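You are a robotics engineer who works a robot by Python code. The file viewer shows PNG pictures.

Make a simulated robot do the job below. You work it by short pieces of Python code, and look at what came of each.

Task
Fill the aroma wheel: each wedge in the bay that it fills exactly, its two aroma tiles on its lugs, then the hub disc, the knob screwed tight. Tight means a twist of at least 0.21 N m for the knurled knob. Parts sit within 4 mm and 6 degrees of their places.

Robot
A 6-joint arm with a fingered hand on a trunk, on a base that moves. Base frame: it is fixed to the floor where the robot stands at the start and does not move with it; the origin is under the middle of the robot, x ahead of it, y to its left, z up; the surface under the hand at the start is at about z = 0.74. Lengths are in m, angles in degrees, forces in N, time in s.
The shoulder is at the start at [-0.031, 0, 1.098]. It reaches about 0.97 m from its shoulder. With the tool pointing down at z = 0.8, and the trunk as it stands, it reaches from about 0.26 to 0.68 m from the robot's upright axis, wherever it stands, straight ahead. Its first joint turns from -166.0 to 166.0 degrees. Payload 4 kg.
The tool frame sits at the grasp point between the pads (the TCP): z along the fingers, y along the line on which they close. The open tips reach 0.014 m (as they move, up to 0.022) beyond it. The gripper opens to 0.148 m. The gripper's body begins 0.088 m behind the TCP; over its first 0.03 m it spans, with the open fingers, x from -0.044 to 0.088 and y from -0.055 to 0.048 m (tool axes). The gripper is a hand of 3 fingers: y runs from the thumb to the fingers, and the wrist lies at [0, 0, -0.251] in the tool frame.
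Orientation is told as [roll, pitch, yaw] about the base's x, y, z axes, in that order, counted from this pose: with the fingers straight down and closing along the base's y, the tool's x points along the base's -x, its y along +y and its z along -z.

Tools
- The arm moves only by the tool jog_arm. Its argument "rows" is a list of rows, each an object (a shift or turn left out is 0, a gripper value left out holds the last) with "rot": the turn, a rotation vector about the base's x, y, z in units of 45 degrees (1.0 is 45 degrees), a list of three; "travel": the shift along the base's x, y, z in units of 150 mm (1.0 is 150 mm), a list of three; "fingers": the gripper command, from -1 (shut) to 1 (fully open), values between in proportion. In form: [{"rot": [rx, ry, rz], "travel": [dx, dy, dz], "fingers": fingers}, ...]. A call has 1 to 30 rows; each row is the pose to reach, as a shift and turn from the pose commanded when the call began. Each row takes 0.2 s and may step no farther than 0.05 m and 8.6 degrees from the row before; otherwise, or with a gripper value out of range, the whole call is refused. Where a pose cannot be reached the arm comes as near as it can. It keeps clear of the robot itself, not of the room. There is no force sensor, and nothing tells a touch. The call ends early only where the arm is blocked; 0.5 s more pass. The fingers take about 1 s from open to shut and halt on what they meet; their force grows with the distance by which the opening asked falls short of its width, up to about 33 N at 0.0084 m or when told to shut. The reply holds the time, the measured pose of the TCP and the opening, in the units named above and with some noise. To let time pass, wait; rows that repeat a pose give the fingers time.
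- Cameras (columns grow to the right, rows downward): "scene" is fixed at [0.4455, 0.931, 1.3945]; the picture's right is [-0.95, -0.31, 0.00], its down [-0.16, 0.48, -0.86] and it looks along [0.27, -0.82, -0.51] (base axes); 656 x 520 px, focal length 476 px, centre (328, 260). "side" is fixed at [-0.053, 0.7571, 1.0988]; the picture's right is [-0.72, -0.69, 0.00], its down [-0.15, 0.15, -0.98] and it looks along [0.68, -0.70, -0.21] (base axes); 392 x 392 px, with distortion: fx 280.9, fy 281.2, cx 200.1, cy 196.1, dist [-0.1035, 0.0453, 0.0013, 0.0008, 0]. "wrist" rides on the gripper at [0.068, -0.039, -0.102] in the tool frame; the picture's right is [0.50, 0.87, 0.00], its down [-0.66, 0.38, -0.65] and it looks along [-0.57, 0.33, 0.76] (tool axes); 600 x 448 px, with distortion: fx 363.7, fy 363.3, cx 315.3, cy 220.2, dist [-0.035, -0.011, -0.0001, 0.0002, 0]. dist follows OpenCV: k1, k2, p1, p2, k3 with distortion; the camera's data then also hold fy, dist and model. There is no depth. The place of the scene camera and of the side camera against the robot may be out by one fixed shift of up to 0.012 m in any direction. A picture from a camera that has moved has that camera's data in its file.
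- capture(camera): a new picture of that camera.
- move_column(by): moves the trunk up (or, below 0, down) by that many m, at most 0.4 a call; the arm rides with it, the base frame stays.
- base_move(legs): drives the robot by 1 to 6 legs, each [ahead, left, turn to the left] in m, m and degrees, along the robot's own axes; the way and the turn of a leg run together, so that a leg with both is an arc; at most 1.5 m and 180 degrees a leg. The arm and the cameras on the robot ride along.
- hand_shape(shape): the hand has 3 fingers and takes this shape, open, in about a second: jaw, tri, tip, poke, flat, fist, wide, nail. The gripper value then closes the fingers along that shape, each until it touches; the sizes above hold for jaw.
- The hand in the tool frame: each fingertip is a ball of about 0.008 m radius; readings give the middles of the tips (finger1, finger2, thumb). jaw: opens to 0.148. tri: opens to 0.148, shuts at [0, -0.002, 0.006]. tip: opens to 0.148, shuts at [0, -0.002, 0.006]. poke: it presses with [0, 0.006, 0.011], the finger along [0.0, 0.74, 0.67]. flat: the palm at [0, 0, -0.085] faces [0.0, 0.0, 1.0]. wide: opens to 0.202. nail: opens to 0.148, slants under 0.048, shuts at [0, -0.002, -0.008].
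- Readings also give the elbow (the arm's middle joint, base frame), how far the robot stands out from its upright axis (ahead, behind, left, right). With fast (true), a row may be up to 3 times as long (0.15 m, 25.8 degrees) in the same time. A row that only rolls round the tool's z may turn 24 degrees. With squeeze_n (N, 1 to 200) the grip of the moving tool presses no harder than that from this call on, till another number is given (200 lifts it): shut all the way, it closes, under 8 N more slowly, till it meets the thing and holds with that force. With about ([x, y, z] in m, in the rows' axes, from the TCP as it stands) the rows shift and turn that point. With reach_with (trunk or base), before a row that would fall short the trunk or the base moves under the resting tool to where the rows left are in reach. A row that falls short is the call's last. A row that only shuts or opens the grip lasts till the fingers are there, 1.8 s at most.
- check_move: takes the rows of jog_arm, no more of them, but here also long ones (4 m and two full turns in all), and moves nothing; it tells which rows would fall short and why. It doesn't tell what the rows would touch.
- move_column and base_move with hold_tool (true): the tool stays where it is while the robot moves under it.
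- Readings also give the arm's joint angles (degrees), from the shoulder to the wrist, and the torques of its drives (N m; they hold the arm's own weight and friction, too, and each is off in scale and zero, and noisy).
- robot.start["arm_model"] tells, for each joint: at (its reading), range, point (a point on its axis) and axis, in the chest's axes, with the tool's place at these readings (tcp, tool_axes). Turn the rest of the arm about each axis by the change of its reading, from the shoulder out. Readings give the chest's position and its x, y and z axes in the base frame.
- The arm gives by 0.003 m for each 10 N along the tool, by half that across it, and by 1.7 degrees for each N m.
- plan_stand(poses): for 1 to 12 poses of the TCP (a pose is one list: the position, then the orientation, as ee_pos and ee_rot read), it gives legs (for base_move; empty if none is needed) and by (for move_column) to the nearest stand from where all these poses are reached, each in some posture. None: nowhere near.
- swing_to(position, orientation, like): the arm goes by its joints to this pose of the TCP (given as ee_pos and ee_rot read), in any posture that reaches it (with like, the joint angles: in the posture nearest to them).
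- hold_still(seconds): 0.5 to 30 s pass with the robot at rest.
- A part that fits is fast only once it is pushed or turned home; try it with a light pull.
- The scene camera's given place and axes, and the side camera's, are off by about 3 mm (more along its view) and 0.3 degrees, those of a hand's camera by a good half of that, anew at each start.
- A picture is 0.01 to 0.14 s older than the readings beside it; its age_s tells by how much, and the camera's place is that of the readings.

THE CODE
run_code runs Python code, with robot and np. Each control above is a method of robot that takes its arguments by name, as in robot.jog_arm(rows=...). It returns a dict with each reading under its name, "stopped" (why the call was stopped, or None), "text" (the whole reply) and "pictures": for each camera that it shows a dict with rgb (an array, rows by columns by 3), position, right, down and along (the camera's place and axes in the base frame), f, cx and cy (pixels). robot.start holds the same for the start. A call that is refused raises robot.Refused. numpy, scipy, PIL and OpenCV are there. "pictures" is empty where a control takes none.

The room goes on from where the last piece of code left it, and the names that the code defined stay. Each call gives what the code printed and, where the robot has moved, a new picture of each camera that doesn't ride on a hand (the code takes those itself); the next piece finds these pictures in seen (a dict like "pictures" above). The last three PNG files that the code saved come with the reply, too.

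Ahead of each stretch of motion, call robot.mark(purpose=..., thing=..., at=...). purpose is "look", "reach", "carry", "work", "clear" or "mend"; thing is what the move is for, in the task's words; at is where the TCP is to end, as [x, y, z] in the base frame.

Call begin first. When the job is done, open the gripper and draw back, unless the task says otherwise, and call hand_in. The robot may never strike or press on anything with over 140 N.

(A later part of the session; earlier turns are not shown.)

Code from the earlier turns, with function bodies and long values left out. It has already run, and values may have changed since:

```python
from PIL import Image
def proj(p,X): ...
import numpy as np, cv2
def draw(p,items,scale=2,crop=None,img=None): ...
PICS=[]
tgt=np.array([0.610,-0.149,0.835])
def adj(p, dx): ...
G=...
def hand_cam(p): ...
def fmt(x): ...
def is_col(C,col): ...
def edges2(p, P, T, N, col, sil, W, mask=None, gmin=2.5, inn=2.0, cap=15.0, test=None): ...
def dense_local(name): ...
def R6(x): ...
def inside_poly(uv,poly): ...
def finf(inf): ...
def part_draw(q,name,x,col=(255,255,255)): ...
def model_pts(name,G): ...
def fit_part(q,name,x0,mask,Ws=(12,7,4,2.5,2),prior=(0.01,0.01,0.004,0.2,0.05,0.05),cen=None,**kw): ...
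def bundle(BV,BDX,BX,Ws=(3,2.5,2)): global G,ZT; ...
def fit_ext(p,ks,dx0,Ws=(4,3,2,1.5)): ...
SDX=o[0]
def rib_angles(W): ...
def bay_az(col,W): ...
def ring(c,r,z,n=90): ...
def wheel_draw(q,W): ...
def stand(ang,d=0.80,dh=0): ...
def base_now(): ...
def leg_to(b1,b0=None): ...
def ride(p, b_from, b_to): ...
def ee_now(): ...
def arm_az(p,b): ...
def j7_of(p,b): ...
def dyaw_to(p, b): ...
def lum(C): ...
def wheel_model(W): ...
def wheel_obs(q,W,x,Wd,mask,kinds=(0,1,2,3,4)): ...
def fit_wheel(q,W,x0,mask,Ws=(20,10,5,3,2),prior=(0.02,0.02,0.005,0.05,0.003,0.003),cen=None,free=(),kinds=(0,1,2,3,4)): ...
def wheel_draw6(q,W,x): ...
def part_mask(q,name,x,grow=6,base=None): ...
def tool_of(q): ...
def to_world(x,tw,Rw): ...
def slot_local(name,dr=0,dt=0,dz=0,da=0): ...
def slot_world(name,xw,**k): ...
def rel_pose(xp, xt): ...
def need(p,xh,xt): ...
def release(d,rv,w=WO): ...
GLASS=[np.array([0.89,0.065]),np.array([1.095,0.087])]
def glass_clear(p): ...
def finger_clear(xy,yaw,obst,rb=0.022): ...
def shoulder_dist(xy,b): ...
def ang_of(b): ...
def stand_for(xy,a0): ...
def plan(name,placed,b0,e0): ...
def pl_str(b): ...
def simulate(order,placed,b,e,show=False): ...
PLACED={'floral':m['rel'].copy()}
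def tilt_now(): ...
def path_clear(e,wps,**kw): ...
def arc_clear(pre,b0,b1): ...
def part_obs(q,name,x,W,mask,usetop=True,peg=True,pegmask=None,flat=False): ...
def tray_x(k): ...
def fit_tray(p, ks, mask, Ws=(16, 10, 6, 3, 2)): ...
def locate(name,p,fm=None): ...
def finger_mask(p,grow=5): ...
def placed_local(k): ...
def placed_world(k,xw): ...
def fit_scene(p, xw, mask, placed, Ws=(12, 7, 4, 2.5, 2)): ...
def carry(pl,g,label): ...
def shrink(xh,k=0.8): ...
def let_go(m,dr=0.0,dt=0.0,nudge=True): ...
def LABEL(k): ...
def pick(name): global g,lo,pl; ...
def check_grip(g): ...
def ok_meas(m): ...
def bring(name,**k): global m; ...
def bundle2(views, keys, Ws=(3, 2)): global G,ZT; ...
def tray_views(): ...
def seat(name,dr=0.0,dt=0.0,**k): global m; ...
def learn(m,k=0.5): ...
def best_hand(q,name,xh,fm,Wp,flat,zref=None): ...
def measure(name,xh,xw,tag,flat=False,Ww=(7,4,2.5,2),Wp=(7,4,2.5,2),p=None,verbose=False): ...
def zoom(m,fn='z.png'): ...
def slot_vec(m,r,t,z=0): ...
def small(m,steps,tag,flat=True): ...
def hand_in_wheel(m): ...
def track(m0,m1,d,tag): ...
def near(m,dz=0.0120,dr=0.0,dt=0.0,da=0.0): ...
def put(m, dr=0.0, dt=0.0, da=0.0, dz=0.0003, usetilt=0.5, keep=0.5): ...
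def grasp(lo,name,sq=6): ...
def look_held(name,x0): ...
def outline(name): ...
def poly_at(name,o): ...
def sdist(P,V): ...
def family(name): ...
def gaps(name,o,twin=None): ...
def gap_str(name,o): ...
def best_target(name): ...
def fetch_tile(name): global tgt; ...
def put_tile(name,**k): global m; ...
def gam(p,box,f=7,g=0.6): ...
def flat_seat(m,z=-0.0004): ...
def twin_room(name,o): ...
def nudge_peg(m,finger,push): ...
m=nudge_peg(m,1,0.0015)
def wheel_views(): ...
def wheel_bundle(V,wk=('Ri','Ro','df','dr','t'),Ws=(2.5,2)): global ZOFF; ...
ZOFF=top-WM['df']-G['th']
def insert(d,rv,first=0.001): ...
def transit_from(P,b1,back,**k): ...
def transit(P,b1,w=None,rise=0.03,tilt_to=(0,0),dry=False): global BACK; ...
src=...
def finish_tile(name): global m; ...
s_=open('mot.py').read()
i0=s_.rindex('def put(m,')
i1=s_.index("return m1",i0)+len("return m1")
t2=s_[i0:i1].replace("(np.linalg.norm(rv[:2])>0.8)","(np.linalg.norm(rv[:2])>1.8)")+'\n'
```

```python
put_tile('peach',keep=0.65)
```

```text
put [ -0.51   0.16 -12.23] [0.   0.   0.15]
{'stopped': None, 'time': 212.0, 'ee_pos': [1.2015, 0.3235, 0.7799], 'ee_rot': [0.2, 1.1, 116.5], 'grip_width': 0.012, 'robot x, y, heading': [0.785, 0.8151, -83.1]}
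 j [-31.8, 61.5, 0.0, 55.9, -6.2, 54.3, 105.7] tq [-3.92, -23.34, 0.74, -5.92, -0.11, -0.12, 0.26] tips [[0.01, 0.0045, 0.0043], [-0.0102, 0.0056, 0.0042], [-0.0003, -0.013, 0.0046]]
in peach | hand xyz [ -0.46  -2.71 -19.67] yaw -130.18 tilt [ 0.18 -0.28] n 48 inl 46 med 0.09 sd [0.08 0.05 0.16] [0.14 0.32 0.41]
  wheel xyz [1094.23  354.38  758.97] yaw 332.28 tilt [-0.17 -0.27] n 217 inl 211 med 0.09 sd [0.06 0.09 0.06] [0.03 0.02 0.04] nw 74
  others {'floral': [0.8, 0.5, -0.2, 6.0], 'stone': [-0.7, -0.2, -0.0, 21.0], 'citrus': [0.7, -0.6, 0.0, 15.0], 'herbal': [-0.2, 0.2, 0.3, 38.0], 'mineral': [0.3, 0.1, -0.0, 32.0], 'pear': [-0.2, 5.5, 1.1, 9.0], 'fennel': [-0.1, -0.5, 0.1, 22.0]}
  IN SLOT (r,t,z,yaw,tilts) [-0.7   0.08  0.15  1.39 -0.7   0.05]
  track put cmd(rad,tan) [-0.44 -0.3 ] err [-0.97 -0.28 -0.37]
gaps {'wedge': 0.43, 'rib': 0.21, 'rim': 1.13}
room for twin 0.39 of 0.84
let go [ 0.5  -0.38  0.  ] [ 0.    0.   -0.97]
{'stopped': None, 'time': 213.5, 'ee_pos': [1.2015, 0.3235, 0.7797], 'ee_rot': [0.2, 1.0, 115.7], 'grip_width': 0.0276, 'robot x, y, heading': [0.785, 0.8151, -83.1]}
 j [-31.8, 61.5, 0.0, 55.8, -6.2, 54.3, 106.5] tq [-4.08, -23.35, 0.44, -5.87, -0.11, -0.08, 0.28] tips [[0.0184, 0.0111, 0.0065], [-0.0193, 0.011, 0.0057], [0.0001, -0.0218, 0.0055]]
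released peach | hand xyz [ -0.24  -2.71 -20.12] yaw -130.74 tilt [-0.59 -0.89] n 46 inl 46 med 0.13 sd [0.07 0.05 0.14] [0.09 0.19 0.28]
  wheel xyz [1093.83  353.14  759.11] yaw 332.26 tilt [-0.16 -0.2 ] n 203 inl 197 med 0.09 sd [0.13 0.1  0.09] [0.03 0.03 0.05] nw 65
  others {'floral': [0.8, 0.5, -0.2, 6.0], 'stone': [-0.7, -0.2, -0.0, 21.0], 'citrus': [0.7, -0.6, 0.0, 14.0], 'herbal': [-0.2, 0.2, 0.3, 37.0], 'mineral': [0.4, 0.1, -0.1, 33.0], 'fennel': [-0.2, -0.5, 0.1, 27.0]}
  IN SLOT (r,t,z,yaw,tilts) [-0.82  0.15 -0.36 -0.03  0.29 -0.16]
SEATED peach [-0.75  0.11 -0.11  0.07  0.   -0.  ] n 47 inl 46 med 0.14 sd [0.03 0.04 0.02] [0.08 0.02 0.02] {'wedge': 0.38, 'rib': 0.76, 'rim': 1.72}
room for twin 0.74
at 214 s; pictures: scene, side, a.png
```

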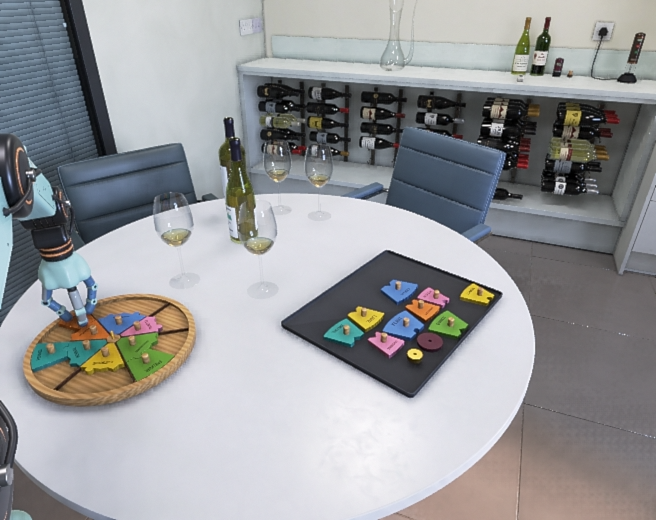

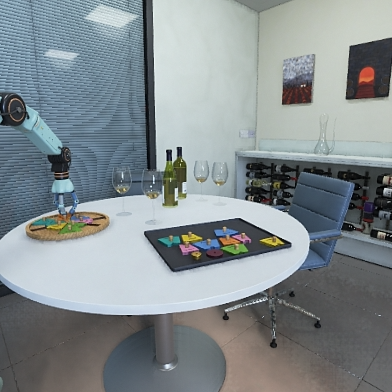

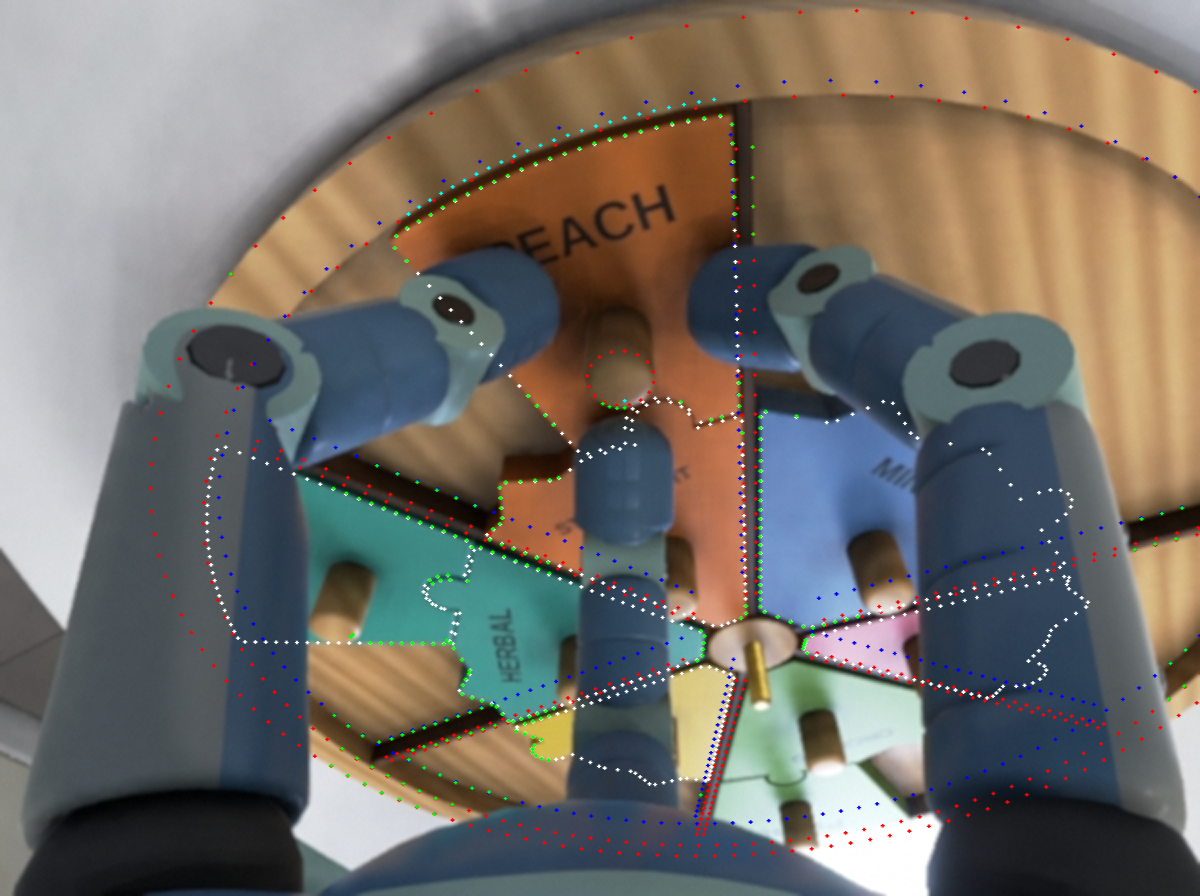

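```python
s_=open('mot.py').read();i0=s_.rindex('def put(m,');i1=s_.index("return m1",i0)+len("return m1")
t2=s_[i0:i1].replace("e[:2]+=(1-keep)*np.clip(m.get('err',np.zeros(3))[:2],-0.001,0.001)","A=R2d(np.radians(arm_az(ee_now(),base_now())));e[:2]+=A@((1-np.array(keep))*np.clip(A.T@m.get('err',np.zeros(3))[:2],-0.001,0.001))").replace("keep=0.5","keep=(0.25,0.65)")+'\n';open('mot.py','a').write(t2);exec(t2)
ims=[]
for tag in ('near mineral','hover stone'):
    p=[q for q in PICS if q['tag']==tag][-1]
    it=[(proj(p,ring(g_,0.036,0.741,30)),(255,0,0)) for g_ in GLASS]
    ims.append(np.array(draw(p,it,2,(300,230,600,448))))
Image.fromarray(np.hstack(ims)).save('a.png')
S1=adj(seen['scene'],SDX);it=[]
for g_ in GLASS: it+=[(proj(S1,ring(g_,0.036,0.741,30)),(255,0,0)),(proj(S1,ring(g_,0.044,0.885,30)),(255,0,0)),(proj(S1,ring(g_,0.032,0.96,30)),(255,0,0))]
draw(S1,it,6,(130,175,310,310)).save('b.png')
```

```text
at 214 s; pictures: a.png, b.png
```

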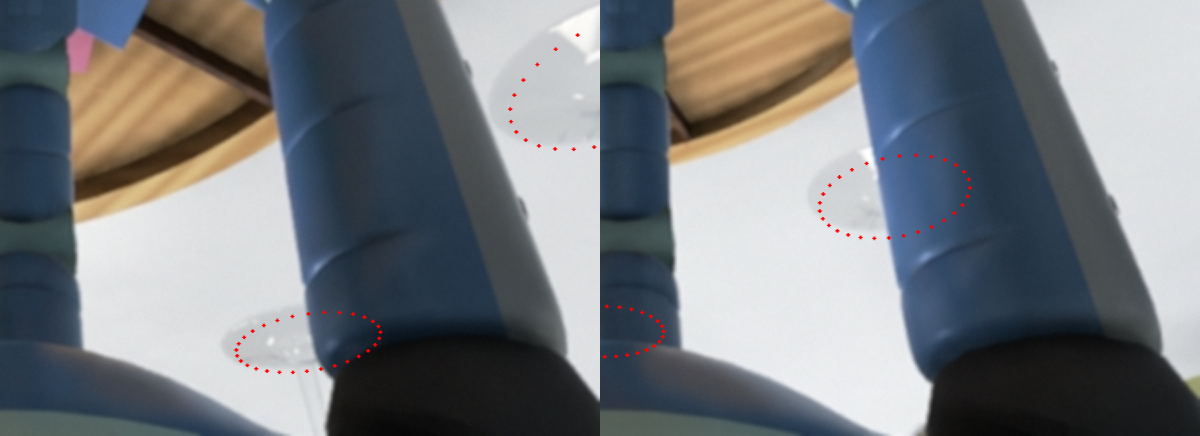

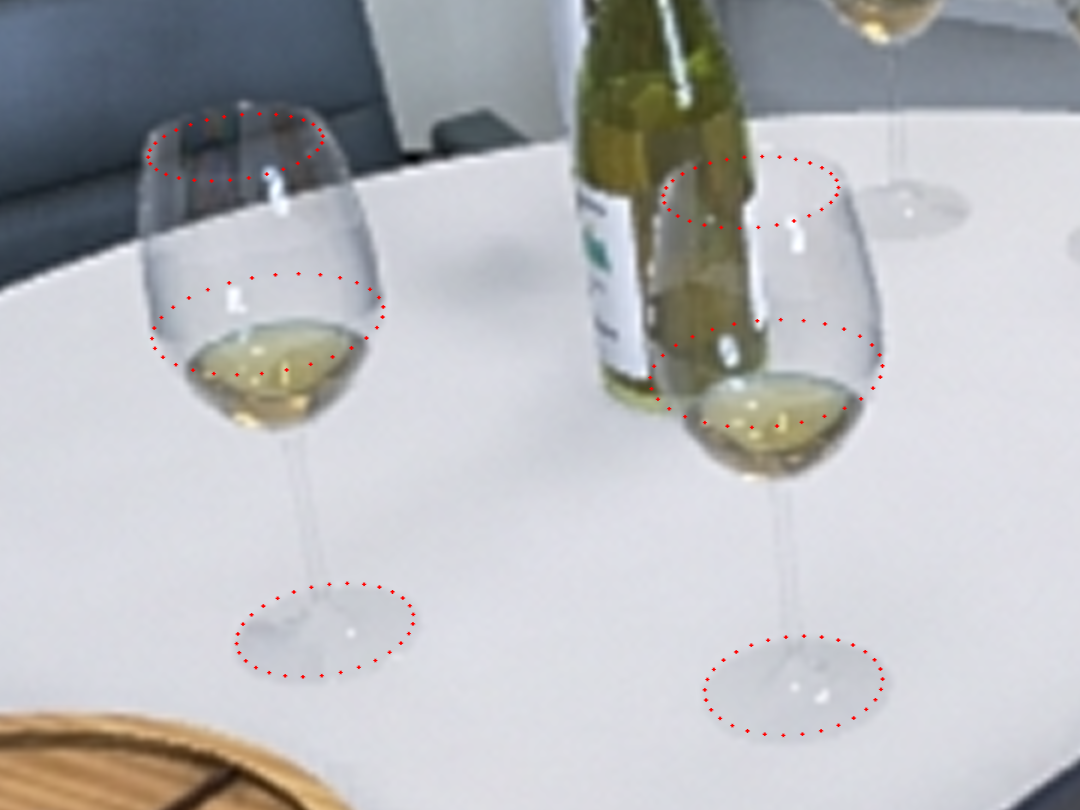

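```python
GLASS=[np.array([0.891,0.069]),np.array([1.095,0.092])]
fetch_tile('jasmine')
```

```text
jasmine  T 102 W 102 yaw 120->-152 j7 51->5 turns 1 88 fingers 33.0 glass 50
transit d [-0.623 -0.118  0.05 ] turn -1 j7 52 bow 0.00 glass 0.061 arc [0.186 0.77 ]
base [0.7129, 0.803, -77.7] for [  0.717   0.803 -78.   ] [] None
{'stopped': None, 'time': 218.9, 'ee_pos': [0.5672, 0.1792, 0.8309], 'ee_rot': [-0.2, 0.2, 120.1], 'grip_width': 0.0273, 'robot x, y, heading': [0.7129, 0.803, -77.7]}
 j [24.9, 56.4, 0.0, 56.4, 4.7, 59.3, 45.1] tq [0.08, -23.36, 0.32, -6.03, -0.01, 0.02, 0.25] tips [[0.0184, 0.0111, 0.0065], [-0.0193, 0.011, 0.0057], [0.0001, -0.0218, 0.0055]]
camera off [-0.1 -2.1 -0.6  2.4  2.8 -1.5] med 0.08 n 180
found jasmine xyz [565.35 177.59 751.49] yaw 158.34 tilt [0. 0.] n 62 inl 62 med 0.10 sd [0.08 0.06 0.18] [0.13 0.06 0.06] | off [ 0.1 -0.1  0.1] | move [ -0.8   0.2 -60.1]
{'stopped': None, 'time': 221.6, 'ee_pos': [0.565, 0.1789, 0.7707], 'ee_rot': [-0.2, 0.2, 120.1], 'grip_width': 0.0091, 'robot x, y, heading': [0.7126, 0.8029, -77.7]}
 j [24.6, 62.2, 0.0, 54.7, 4.9, 55.1, 44.9] tq [-0.06, -23.59, 0.42, -5.8, -0.07, -0.01, 0.31] tips [[0.0104, 0.0048, 0.0061], [-0.0102, 0.0066, 0.0062], [0.0002, -0.0123, 0.0042]]
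held xyz [  0.55  -1.07 -19.42] yaw 38.73 tilt [-0.08 -0.17] n 45 inl 41 med 0.13 sd [0.19 0.08 0.27] [0.1  0.17 0.17]
target [ 0.43  0.07 -0.03] {'wedge': 0.56, 'rib': 0.83, 'rim': 0.54}
transit d [0.483 0.069 0.064] turn 87 j7 -1 bow 0.03 glass 0.049 arc [1 1]
{'stopped': None, 'time': 224.9, 'ee_pos': [1.0473, 0.2481, 0.8342], 'ee_rot': [0.3, -0.2, -152.7], 'grip_width': 0.0081, 'robot x, y, heading': [0.7126, 0.803, -77.7]}
 j [-18.0, 56.6, 0.0, 54.3, -3.4, 60.4, 4.5] tq [-2.41, -23.86, -0.03, -6.02, -0.03, -0.06, 0.24] tips [[0.0104, 0.0048, 0.0061], [-0.0102, 0.0066, 0.0062], [0.0004, -0.0111, 0.0053]]
hover jasmine | hand xyz [  0.98  -0.63 -19.8 ] yaw 38.88 tilt [-0.59 -0.42] n 62 inl 52 med 0.14 sd [0.12 0.08 0.19] [0.13 0.16 0.17]
  wheel xyz [1092.12  353.66  760.7 ] yaw 332.32 tilt [ 0.08 -0.14] n 155 inl 154 med 0.07 sd [0.13 0.13 0.24] [0.07 0.12 0.1 ] nw 79
  others {'floral': [0.8, 0.6, -0.2, 41.0], 'orchard': [-0.0, -0.3, 0.1, 12.0], 'mineral': [0.3, 0.2, -0.2, 16.0], 'pear': [-0.2, -0.1, 1.1, 7.0]}
  IN SLOT (r,t,z,yaw,tilts) [ 1.33  0.45 55.29  0.18 -0.78 -0.49]
near [ -0.1   1.  -43.3] [ 0.2  -0.78 -0.21]
{'stopped': None, 'time': 226.5, 'ee_pos': [1.0469, 0.2487, 0.7907], 'ee_rot': [0.4, 0.8, -152.8], 'grip_width': 0.0081, 'robot x, y, heading': [0.7126, 0.8029, -77.7]}
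 j [-17.5, 60.7, 0.0, 53.5, -2.2, 56.9, 3.6] tq [-3.35, -24.1, 0.27, -5.78, -0.09, -0.09, 0.31] tips [[0.0104, 0.0048, 0.0061], [-0.0102, 0.0066, 0.0062], [0.0004, -0.0111, 0.0053]]
near jasmine | hand xyz [  1.54  -0.69 -19.6 ] yaw 38.29 tilt [-0.24 -2.83] n 48 inl 42 med 0.15 sd [0.16 0.08 0.23] [0.15 0.22 0.32]
  wheel xyz [1092.32  352.84  759.86] yaw 332.20 tilt [ 0.14 -0.03] n 134 inl 133 med 0.07 sd [0.13 0.12 0.18] [0.08 0.09 0.07] nw 49
  others {'floral': [0.8, 0.6, -0.2, 46.0], 'orchard': [0.0, -0.3, 0.0, 18.0], 'mineral': [0.3, 0.2, -0.2, 21.0]}
  IN SLOT (r,t,z,yaw,tilts) [ 0.92 -0.17 11.71 -0.45 -1.18 -1.88]
  track near cmd(rad,tan) [-0.92  0.36] err [ 0.23 -0.04 -0.49]
target [ 0.44  0.11 -0.  ] {'wedge': 0.52, 'rib': 0.8, 'rim': 0.53} now {'wedge': 0.88, 'rib': 0.98, 'rim': -0.05}
at 226 s; pictures: scene, side, a.png, b.png, c.png
```

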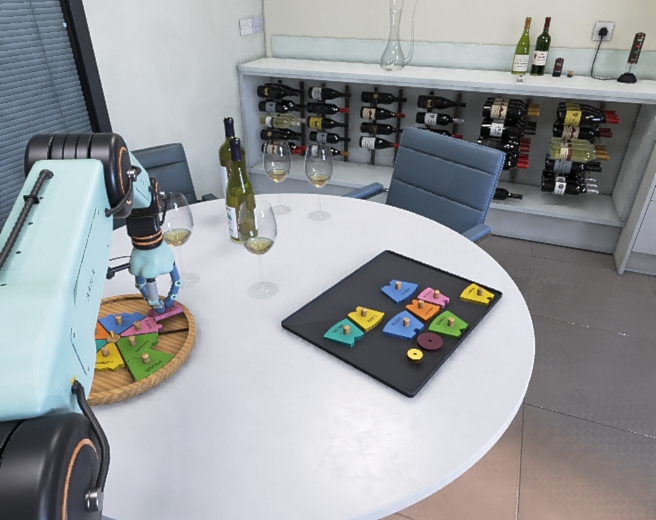

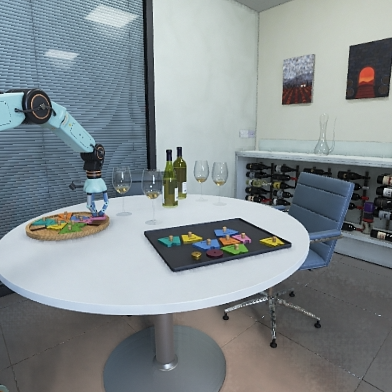

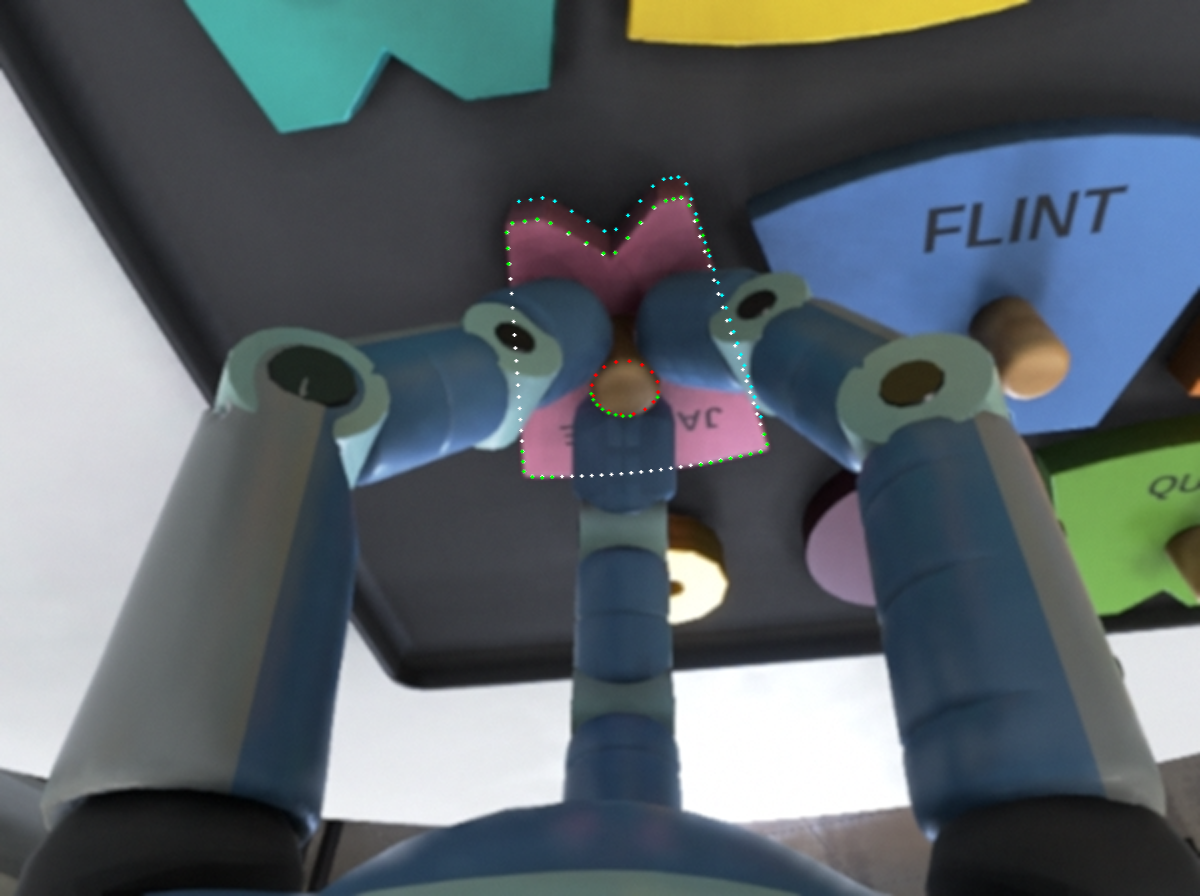

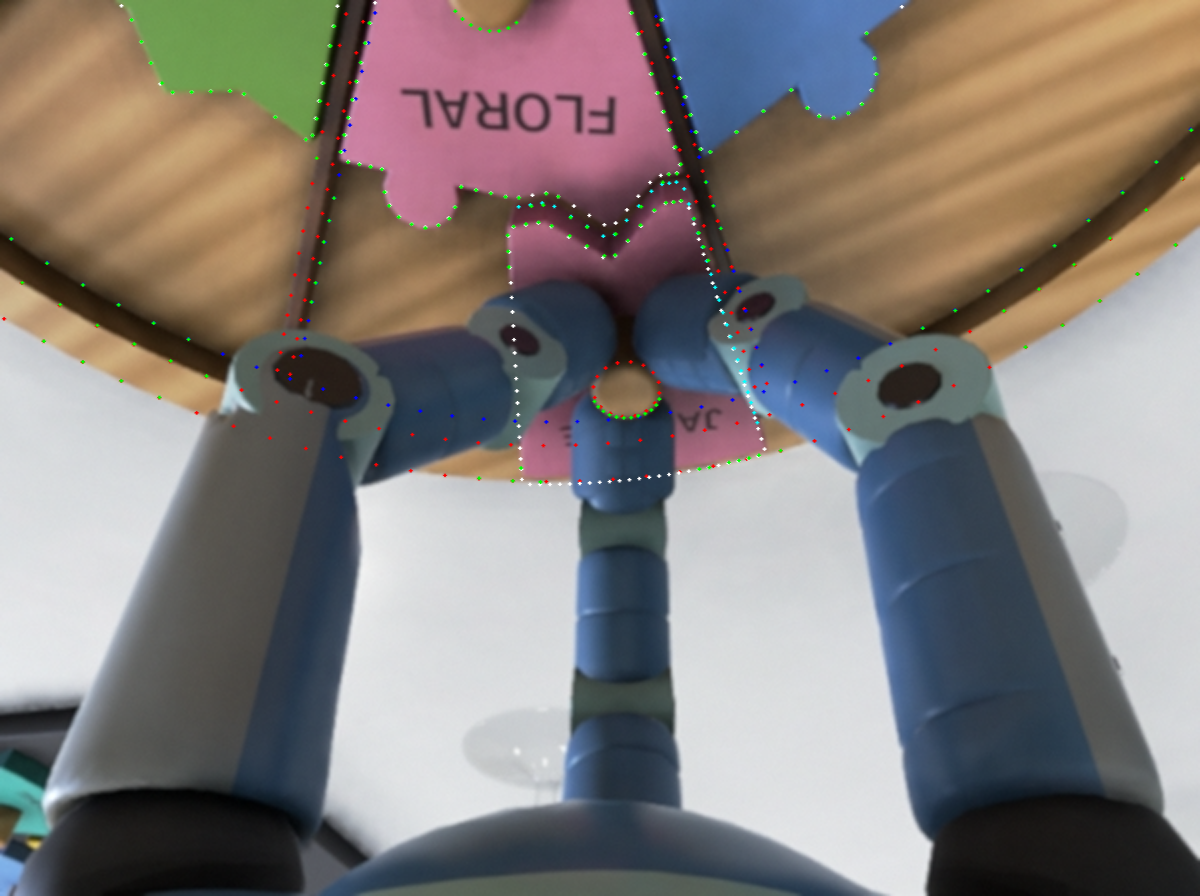

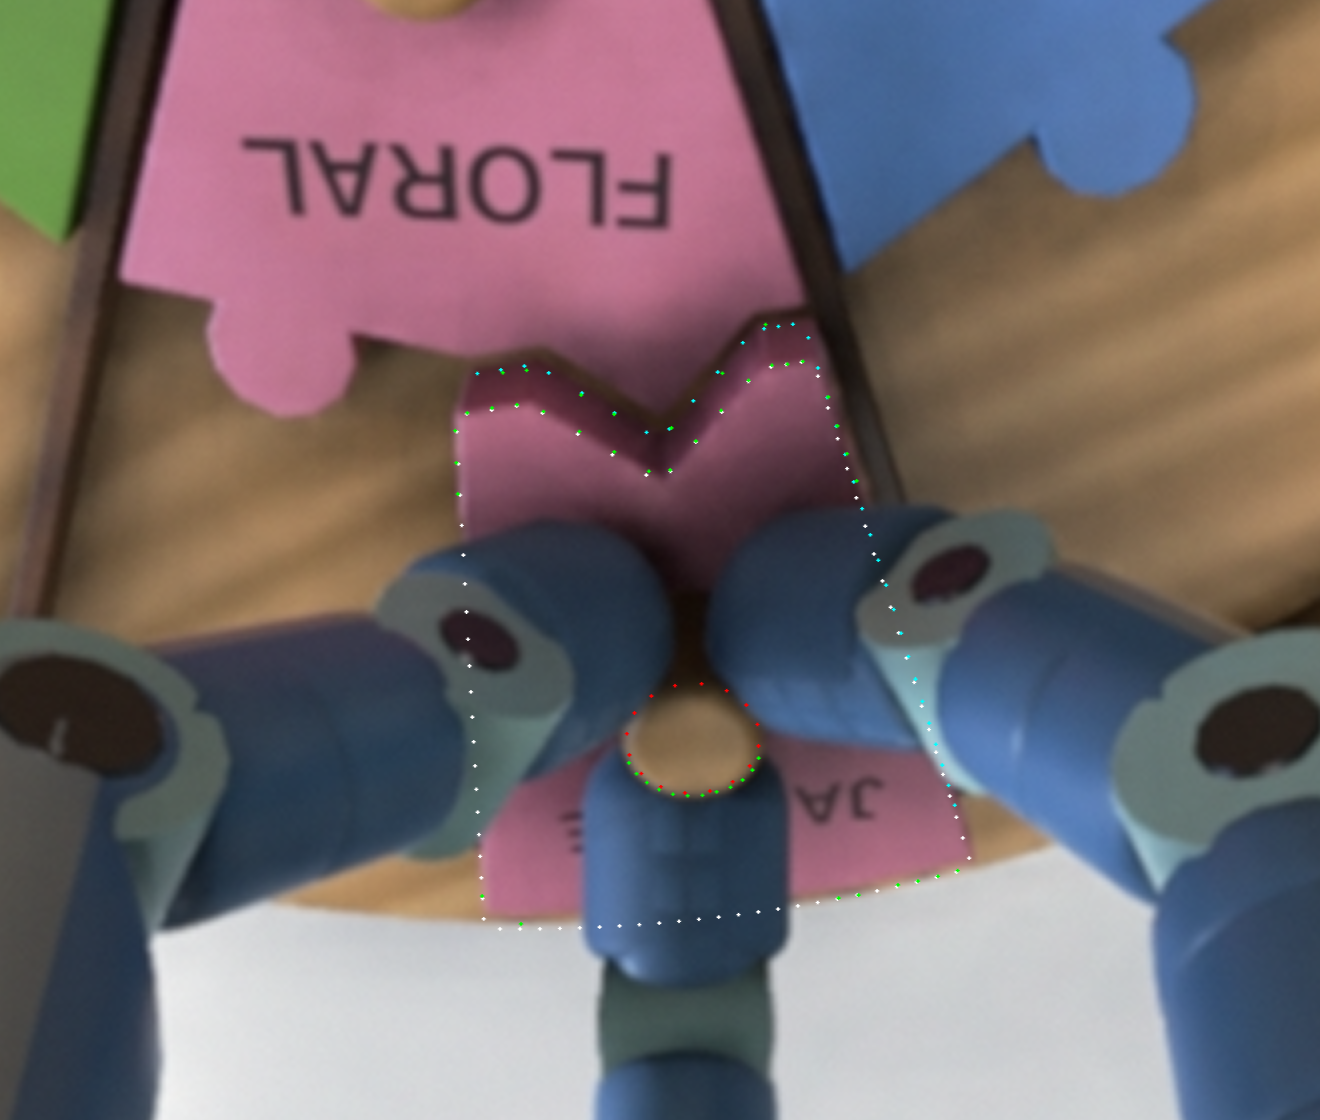

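```python
src=open('mot.py').read();gsrc=open('geo.py').read();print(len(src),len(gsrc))
import re
def lastdef(name,s=None):
    for s in ([src,gsrc] if s is None else [s]):
        ms=list(re.finditer(r'^def %s\('%name,s,flags=re.M))
        if ms:
            i=ms[-1].start();j=re.search(r'^\S',s[i+4:].split('\n',1)[1],flags=re.M)
            first=s[i:].split('\n',1)[0];rest=s[i:].split('\n',1)[1]
            return first+'\n'+(rest[:j.start()] if j else rest)
    return 'NOT FOUND '+name+'\n'
for n in ['measure','best_hand','fit_scene','finger_mask','ok_meas','track','learn','zoom']: print(lastdef(n),end='')
```

```text
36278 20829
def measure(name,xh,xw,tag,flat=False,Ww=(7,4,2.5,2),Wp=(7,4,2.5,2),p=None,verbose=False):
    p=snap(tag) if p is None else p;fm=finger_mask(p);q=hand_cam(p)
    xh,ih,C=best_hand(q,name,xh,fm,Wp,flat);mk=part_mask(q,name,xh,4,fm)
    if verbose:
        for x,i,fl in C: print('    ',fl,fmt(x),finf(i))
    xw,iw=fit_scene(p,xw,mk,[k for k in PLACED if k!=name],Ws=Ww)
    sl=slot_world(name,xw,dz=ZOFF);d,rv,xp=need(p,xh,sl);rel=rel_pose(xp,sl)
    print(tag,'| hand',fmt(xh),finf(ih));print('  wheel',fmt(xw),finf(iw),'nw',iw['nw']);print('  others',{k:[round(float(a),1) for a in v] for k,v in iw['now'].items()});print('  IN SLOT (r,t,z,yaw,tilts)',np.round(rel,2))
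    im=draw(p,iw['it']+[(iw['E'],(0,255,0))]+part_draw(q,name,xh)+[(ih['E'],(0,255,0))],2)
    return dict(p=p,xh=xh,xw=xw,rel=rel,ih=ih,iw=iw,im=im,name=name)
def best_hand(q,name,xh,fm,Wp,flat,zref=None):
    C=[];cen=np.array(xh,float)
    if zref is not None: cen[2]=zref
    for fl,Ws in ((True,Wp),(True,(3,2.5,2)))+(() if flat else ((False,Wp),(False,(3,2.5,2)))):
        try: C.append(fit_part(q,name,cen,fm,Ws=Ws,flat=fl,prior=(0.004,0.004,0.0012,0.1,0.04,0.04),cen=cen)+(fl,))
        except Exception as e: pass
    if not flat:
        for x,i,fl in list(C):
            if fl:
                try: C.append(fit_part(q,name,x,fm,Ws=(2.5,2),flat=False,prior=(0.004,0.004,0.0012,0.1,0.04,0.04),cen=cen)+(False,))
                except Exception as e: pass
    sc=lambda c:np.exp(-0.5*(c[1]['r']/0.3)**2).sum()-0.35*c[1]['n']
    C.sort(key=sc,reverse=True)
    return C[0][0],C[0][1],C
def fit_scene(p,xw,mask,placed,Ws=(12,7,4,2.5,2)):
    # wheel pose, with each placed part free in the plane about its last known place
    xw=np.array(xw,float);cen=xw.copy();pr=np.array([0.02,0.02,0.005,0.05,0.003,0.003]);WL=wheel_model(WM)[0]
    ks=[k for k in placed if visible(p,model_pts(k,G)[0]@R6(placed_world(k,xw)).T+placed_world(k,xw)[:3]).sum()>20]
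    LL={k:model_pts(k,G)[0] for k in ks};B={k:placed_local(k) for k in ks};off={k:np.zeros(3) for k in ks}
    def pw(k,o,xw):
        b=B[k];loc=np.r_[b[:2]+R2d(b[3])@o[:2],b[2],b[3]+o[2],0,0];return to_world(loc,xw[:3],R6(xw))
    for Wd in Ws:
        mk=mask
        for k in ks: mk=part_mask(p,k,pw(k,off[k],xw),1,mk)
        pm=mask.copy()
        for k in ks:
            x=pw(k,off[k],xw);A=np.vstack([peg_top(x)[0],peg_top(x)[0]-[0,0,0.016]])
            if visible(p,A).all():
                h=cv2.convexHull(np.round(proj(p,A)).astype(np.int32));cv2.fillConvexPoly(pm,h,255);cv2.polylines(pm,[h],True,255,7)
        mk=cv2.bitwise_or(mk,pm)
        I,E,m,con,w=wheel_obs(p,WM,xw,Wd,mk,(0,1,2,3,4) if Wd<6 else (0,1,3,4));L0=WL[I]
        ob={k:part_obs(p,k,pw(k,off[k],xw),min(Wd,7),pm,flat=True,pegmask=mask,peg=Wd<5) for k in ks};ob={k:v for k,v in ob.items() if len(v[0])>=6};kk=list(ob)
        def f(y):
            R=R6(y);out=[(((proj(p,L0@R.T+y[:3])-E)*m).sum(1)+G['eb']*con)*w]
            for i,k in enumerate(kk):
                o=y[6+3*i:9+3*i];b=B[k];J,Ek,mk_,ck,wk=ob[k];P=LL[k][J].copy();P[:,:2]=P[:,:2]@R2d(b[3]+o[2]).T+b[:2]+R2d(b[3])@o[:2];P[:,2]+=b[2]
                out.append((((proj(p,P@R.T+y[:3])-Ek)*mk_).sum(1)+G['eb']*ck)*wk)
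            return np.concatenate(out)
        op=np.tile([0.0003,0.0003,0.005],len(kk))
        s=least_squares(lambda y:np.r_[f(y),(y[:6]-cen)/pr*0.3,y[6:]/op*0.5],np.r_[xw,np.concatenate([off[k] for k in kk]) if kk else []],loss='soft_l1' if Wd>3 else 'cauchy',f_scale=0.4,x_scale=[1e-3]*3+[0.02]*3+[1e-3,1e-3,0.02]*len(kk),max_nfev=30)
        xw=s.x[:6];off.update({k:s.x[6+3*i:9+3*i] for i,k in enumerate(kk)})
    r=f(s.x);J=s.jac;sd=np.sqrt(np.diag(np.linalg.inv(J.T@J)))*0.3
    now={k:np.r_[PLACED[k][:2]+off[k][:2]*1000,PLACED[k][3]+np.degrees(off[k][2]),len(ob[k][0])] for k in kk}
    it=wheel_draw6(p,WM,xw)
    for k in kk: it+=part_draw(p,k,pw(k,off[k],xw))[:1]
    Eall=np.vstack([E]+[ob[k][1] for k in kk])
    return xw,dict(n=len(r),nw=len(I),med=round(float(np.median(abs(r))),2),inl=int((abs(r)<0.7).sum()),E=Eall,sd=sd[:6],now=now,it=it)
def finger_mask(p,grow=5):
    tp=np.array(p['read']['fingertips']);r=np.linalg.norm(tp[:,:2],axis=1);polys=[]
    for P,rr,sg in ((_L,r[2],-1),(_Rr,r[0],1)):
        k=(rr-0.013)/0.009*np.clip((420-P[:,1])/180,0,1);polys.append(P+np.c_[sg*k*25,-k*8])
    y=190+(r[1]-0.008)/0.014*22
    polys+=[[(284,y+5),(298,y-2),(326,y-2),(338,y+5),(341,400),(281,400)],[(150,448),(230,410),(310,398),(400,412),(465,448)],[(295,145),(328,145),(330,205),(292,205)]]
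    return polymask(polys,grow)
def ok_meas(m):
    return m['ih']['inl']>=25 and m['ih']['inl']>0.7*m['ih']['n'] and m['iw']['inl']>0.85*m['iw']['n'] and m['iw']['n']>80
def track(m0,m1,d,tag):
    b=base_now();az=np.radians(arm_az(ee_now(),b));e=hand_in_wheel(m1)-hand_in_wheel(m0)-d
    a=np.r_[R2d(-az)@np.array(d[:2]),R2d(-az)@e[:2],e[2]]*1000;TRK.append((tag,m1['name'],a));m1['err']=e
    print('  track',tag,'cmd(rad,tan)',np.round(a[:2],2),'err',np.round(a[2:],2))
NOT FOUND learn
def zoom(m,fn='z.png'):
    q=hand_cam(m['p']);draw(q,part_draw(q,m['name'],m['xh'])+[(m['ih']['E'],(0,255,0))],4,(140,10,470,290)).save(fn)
at 226 s; pictures: none, as the robot has not moved
```

```python
for n in ['pick','grasp','look_held','check_grip','carry','bring','near','let_go']: print(lastdef(n),end='')
```

```text
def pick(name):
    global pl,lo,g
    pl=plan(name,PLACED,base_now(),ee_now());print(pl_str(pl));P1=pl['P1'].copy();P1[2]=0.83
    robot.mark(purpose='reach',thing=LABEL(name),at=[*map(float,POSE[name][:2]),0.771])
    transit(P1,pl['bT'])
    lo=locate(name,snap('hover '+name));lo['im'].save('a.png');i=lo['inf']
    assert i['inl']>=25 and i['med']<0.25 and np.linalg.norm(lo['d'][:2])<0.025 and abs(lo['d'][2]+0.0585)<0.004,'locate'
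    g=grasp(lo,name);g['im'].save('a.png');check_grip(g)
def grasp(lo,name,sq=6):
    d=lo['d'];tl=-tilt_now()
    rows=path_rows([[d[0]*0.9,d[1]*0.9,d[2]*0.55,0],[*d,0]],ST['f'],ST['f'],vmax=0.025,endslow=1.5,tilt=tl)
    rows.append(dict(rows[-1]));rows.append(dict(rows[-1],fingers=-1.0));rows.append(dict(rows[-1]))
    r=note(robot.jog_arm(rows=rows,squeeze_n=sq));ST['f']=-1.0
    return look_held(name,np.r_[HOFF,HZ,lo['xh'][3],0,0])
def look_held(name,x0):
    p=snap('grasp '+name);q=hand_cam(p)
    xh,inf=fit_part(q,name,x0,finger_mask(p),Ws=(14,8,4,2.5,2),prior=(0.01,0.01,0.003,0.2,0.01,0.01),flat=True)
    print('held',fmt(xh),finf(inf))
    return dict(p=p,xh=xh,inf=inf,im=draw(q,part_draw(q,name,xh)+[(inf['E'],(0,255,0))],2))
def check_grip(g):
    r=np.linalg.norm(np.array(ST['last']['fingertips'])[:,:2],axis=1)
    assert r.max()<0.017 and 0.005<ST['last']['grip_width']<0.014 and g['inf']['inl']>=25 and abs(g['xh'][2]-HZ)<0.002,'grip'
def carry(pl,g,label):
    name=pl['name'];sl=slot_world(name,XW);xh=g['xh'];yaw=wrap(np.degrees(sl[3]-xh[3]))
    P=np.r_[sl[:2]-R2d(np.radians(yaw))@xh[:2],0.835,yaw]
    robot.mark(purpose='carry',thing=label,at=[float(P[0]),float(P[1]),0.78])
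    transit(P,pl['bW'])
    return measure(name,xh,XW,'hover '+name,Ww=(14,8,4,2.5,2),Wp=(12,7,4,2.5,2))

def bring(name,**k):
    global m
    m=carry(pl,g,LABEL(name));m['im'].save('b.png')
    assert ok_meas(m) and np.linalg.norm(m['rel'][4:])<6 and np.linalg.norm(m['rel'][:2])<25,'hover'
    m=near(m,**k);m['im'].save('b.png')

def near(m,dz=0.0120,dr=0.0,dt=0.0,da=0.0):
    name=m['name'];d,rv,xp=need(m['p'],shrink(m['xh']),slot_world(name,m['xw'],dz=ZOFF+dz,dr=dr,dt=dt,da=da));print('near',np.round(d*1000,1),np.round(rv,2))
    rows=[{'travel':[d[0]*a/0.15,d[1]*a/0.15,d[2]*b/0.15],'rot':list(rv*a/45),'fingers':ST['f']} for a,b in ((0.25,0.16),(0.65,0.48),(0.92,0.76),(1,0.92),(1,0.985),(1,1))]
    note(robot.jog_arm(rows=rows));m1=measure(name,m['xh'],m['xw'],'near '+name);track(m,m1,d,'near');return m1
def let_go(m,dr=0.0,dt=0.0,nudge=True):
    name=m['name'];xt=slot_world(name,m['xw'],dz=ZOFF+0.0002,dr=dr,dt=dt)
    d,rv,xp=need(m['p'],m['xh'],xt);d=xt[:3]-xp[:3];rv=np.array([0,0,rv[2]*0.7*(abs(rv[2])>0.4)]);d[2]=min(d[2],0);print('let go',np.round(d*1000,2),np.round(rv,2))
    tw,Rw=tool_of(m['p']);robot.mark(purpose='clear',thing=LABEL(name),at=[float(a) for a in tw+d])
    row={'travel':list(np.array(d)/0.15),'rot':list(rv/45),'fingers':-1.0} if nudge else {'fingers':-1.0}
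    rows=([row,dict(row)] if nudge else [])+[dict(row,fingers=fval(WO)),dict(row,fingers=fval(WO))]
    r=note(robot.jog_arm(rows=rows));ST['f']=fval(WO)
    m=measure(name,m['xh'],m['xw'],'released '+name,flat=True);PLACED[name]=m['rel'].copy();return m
at 226 s; pictures: none, as the robot has not moved
```

```python
for n in ['small','need','slot_world','rel_pose','path_rows','jog','plan','ride','dyaw_to','j7_of','arm_az','stand','stand_for','snap','note','show','finger_clear','hand_cam','edges2','fval','tilt_now','glass_clear','path_clear']: print(lastdef(n),end='')
```

```text
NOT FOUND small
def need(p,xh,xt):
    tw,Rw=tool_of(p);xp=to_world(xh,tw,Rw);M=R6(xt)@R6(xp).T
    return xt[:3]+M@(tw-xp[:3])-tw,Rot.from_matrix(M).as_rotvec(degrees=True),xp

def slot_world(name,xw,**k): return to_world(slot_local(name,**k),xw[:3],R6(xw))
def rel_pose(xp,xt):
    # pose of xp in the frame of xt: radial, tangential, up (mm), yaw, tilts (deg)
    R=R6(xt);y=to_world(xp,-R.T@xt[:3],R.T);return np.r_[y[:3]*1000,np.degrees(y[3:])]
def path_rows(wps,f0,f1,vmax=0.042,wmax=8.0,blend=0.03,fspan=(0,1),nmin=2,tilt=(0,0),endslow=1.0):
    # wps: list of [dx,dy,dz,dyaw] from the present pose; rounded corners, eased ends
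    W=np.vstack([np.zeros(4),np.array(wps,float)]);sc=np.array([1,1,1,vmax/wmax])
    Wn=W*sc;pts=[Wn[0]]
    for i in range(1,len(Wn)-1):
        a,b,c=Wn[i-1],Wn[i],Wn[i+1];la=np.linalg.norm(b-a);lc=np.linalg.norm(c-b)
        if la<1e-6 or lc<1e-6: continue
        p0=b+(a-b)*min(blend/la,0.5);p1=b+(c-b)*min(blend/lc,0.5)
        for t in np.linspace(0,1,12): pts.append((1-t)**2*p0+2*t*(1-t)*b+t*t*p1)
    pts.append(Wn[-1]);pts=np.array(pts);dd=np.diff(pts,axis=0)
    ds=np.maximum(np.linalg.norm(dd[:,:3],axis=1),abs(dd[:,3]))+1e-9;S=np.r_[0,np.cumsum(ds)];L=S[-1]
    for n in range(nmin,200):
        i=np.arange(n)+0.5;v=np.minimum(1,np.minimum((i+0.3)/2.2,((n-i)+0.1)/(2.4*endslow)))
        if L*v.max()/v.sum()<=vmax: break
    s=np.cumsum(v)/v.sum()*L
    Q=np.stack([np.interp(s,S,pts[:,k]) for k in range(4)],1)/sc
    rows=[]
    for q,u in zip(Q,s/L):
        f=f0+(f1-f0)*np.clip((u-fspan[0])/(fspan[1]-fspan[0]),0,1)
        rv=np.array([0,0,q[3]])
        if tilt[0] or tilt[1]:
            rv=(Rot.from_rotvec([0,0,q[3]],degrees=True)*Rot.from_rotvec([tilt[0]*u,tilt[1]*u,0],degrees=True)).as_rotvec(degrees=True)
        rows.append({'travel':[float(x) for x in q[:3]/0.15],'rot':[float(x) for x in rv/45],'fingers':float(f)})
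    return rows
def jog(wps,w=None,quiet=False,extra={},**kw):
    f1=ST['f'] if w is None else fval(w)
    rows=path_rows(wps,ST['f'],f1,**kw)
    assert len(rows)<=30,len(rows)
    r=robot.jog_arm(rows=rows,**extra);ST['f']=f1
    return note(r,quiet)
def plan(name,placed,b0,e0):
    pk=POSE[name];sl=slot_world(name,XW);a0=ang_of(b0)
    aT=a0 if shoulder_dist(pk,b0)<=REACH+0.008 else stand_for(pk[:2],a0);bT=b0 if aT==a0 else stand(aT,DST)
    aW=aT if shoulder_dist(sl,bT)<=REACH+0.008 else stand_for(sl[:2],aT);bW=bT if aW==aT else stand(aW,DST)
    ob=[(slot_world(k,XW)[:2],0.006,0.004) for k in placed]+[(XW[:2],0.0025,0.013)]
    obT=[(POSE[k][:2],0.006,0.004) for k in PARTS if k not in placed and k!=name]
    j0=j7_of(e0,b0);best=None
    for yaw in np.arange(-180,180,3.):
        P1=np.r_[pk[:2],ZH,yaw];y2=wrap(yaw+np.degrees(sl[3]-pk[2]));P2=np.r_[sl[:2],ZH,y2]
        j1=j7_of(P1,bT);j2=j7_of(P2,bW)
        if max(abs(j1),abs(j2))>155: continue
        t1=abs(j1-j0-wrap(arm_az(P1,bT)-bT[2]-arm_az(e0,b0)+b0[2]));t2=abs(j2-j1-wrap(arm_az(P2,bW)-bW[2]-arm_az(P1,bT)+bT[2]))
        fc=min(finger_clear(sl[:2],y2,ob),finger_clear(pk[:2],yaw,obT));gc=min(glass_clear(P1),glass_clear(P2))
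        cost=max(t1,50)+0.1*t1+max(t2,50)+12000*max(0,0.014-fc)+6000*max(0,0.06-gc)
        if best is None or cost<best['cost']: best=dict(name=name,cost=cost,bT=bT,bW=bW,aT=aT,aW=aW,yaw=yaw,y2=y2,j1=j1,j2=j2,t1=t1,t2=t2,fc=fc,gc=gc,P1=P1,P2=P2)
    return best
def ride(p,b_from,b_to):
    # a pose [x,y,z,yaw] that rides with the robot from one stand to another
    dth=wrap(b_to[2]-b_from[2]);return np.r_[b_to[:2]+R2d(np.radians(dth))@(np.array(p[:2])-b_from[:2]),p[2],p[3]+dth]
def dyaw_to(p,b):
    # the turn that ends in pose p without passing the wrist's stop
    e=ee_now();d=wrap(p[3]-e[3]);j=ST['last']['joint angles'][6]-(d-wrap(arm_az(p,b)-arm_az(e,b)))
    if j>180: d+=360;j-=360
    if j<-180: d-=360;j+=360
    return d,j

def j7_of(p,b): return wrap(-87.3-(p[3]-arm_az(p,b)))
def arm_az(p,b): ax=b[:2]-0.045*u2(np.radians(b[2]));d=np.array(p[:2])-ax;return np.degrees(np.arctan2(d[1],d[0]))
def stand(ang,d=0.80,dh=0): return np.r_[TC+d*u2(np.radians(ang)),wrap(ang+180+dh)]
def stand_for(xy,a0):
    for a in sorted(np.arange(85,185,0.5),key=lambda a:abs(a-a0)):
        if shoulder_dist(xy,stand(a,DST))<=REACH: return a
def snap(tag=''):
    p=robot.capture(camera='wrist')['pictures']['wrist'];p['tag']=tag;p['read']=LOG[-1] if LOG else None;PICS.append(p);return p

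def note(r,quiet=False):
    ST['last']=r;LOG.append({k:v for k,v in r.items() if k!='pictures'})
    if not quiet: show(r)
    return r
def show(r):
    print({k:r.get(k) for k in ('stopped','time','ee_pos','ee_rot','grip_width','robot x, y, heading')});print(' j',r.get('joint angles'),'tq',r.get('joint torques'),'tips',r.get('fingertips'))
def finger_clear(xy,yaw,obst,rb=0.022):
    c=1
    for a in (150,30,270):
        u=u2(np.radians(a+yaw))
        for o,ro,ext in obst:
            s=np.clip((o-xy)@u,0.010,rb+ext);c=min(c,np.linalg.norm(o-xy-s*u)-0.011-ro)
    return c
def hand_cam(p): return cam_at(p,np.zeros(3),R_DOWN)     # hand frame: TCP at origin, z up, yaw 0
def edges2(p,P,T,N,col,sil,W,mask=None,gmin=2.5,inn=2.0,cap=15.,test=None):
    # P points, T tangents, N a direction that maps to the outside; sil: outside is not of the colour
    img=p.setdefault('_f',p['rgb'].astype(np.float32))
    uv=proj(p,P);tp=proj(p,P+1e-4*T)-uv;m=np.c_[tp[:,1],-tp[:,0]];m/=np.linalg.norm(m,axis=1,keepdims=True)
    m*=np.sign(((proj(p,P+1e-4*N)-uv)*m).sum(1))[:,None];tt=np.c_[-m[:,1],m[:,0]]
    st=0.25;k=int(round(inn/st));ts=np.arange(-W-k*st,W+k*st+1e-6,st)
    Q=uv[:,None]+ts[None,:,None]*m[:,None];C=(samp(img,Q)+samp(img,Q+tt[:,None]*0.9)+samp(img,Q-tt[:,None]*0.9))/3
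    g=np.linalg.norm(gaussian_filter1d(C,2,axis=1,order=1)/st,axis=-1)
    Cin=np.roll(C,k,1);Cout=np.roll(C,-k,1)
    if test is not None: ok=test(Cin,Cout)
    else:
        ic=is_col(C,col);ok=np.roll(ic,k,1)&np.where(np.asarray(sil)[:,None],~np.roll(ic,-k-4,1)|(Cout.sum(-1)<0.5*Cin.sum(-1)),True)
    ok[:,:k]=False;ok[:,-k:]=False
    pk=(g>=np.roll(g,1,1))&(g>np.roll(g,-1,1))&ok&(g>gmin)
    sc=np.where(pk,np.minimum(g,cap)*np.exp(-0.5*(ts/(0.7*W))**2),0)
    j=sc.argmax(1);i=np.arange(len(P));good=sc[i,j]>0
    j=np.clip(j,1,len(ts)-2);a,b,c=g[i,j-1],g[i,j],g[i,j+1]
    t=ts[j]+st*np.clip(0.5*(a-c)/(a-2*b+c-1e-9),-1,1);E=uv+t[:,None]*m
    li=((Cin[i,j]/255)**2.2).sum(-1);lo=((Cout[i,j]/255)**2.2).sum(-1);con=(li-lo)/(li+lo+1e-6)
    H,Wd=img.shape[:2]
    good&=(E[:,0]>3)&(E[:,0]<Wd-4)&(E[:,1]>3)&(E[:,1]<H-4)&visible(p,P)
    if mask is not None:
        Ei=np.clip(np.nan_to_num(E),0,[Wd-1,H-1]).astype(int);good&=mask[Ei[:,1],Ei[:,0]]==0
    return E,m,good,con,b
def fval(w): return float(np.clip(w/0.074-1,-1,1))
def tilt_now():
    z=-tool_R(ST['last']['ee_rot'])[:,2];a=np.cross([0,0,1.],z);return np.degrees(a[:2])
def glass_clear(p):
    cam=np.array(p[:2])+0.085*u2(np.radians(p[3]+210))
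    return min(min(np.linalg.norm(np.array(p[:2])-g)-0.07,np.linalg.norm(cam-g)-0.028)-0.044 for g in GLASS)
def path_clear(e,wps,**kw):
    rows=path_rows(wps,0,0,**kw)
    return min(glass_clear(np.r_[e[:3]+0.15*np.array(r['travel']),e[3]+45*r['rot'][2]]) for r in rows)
at 226 s; pictures: none, as the robot has not moved
```

```python
p=PICS[-1];print(p['tag'],PICS[-2]['tag'])
q=hand_cam(p);fm=finger_mask(p)
ph=PICS[-2];xh0=m['xh'].copy();xh0[:3]=np.array([0.98,-0.63,-19.8])/1000;xh0[3]=np.radians(38.88);xh0[4:]=np.radians([-0.59,-0.42])
xhv,ihv,C=best_hand(hand_cam(ph),'jasmine',xh0,finger_mask(ph),(4,2.5,2),False);print('hover',fmt(xhv),finf(ihv))
fm2=fm.copy();fm2[222:,:]=255
x,i=fit_part(q,'jasmine',xhv,fm2,Ws=(3,2.5,2),flat=False,prior=(0.0005,0.0005,0.0003,0.02,0.005,0.005),cen=xhv);print('masked',fmt(x),finf(i))
x2,i2=fit_part(q,'jasmine',xhv,fm,Ws=(2,1.5,1.5),flat=False,prior=(0.0003,0.0003,0.0002,0.01,0.002,0.002),cen=xhv);print('tight',fmt(x2),finf(i2))
sl=slot_world('jasmine',m['xw'],dz=ZOFF)
for xx in (m['xh'],xhv,x,x2):
    d,rv,xp=need(p,xx,sl);print(np.round(rel_pose(xp,sl),2))
draw(q,part_draw(q,'jasmine',x)+[(i['E'],(0,255,0))],4,(140,10,470,290)).save('a.png')
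m['im'].save('b.png')
```

```text
near jasmine hover jasmine
hover xyz [  0.99  -0.62 -19.81] yaw 38.88 tilt [-0.59 -0.43] n 62 inl 52 med 0.15 sd [0.12 0.08 0.19] [0.13 0.16 0.17]
masked xyz [  1.09  -0.73 -19.75] yaw 38.58 tilt [-0.64 -0.38] n 43 inl 35 med 0.18 sd [0.12 0.09 0.19] [0.24 0.28 0.27]
tight xyz [  1.15  -0.68 -19.92] yaw 38.51 tilt [-0.62 -0.26] n 47 inl 41 med 0.20 sd [0.12 0.08 0.16] [0.21 0.12 0.21]
[ 0.92 -0.17 11.71 -0.45 -1.18 -1.88]
[ 0.53  0.23 11.5   0.15  0.06  0.21]
[ 0.54  0.08 11.57 -0.16  0.04  0.28]
[ 0.63  0.09 11.39 -0.22  0.14  0.37]
at 226 s; pictures: a.png, b.png
```

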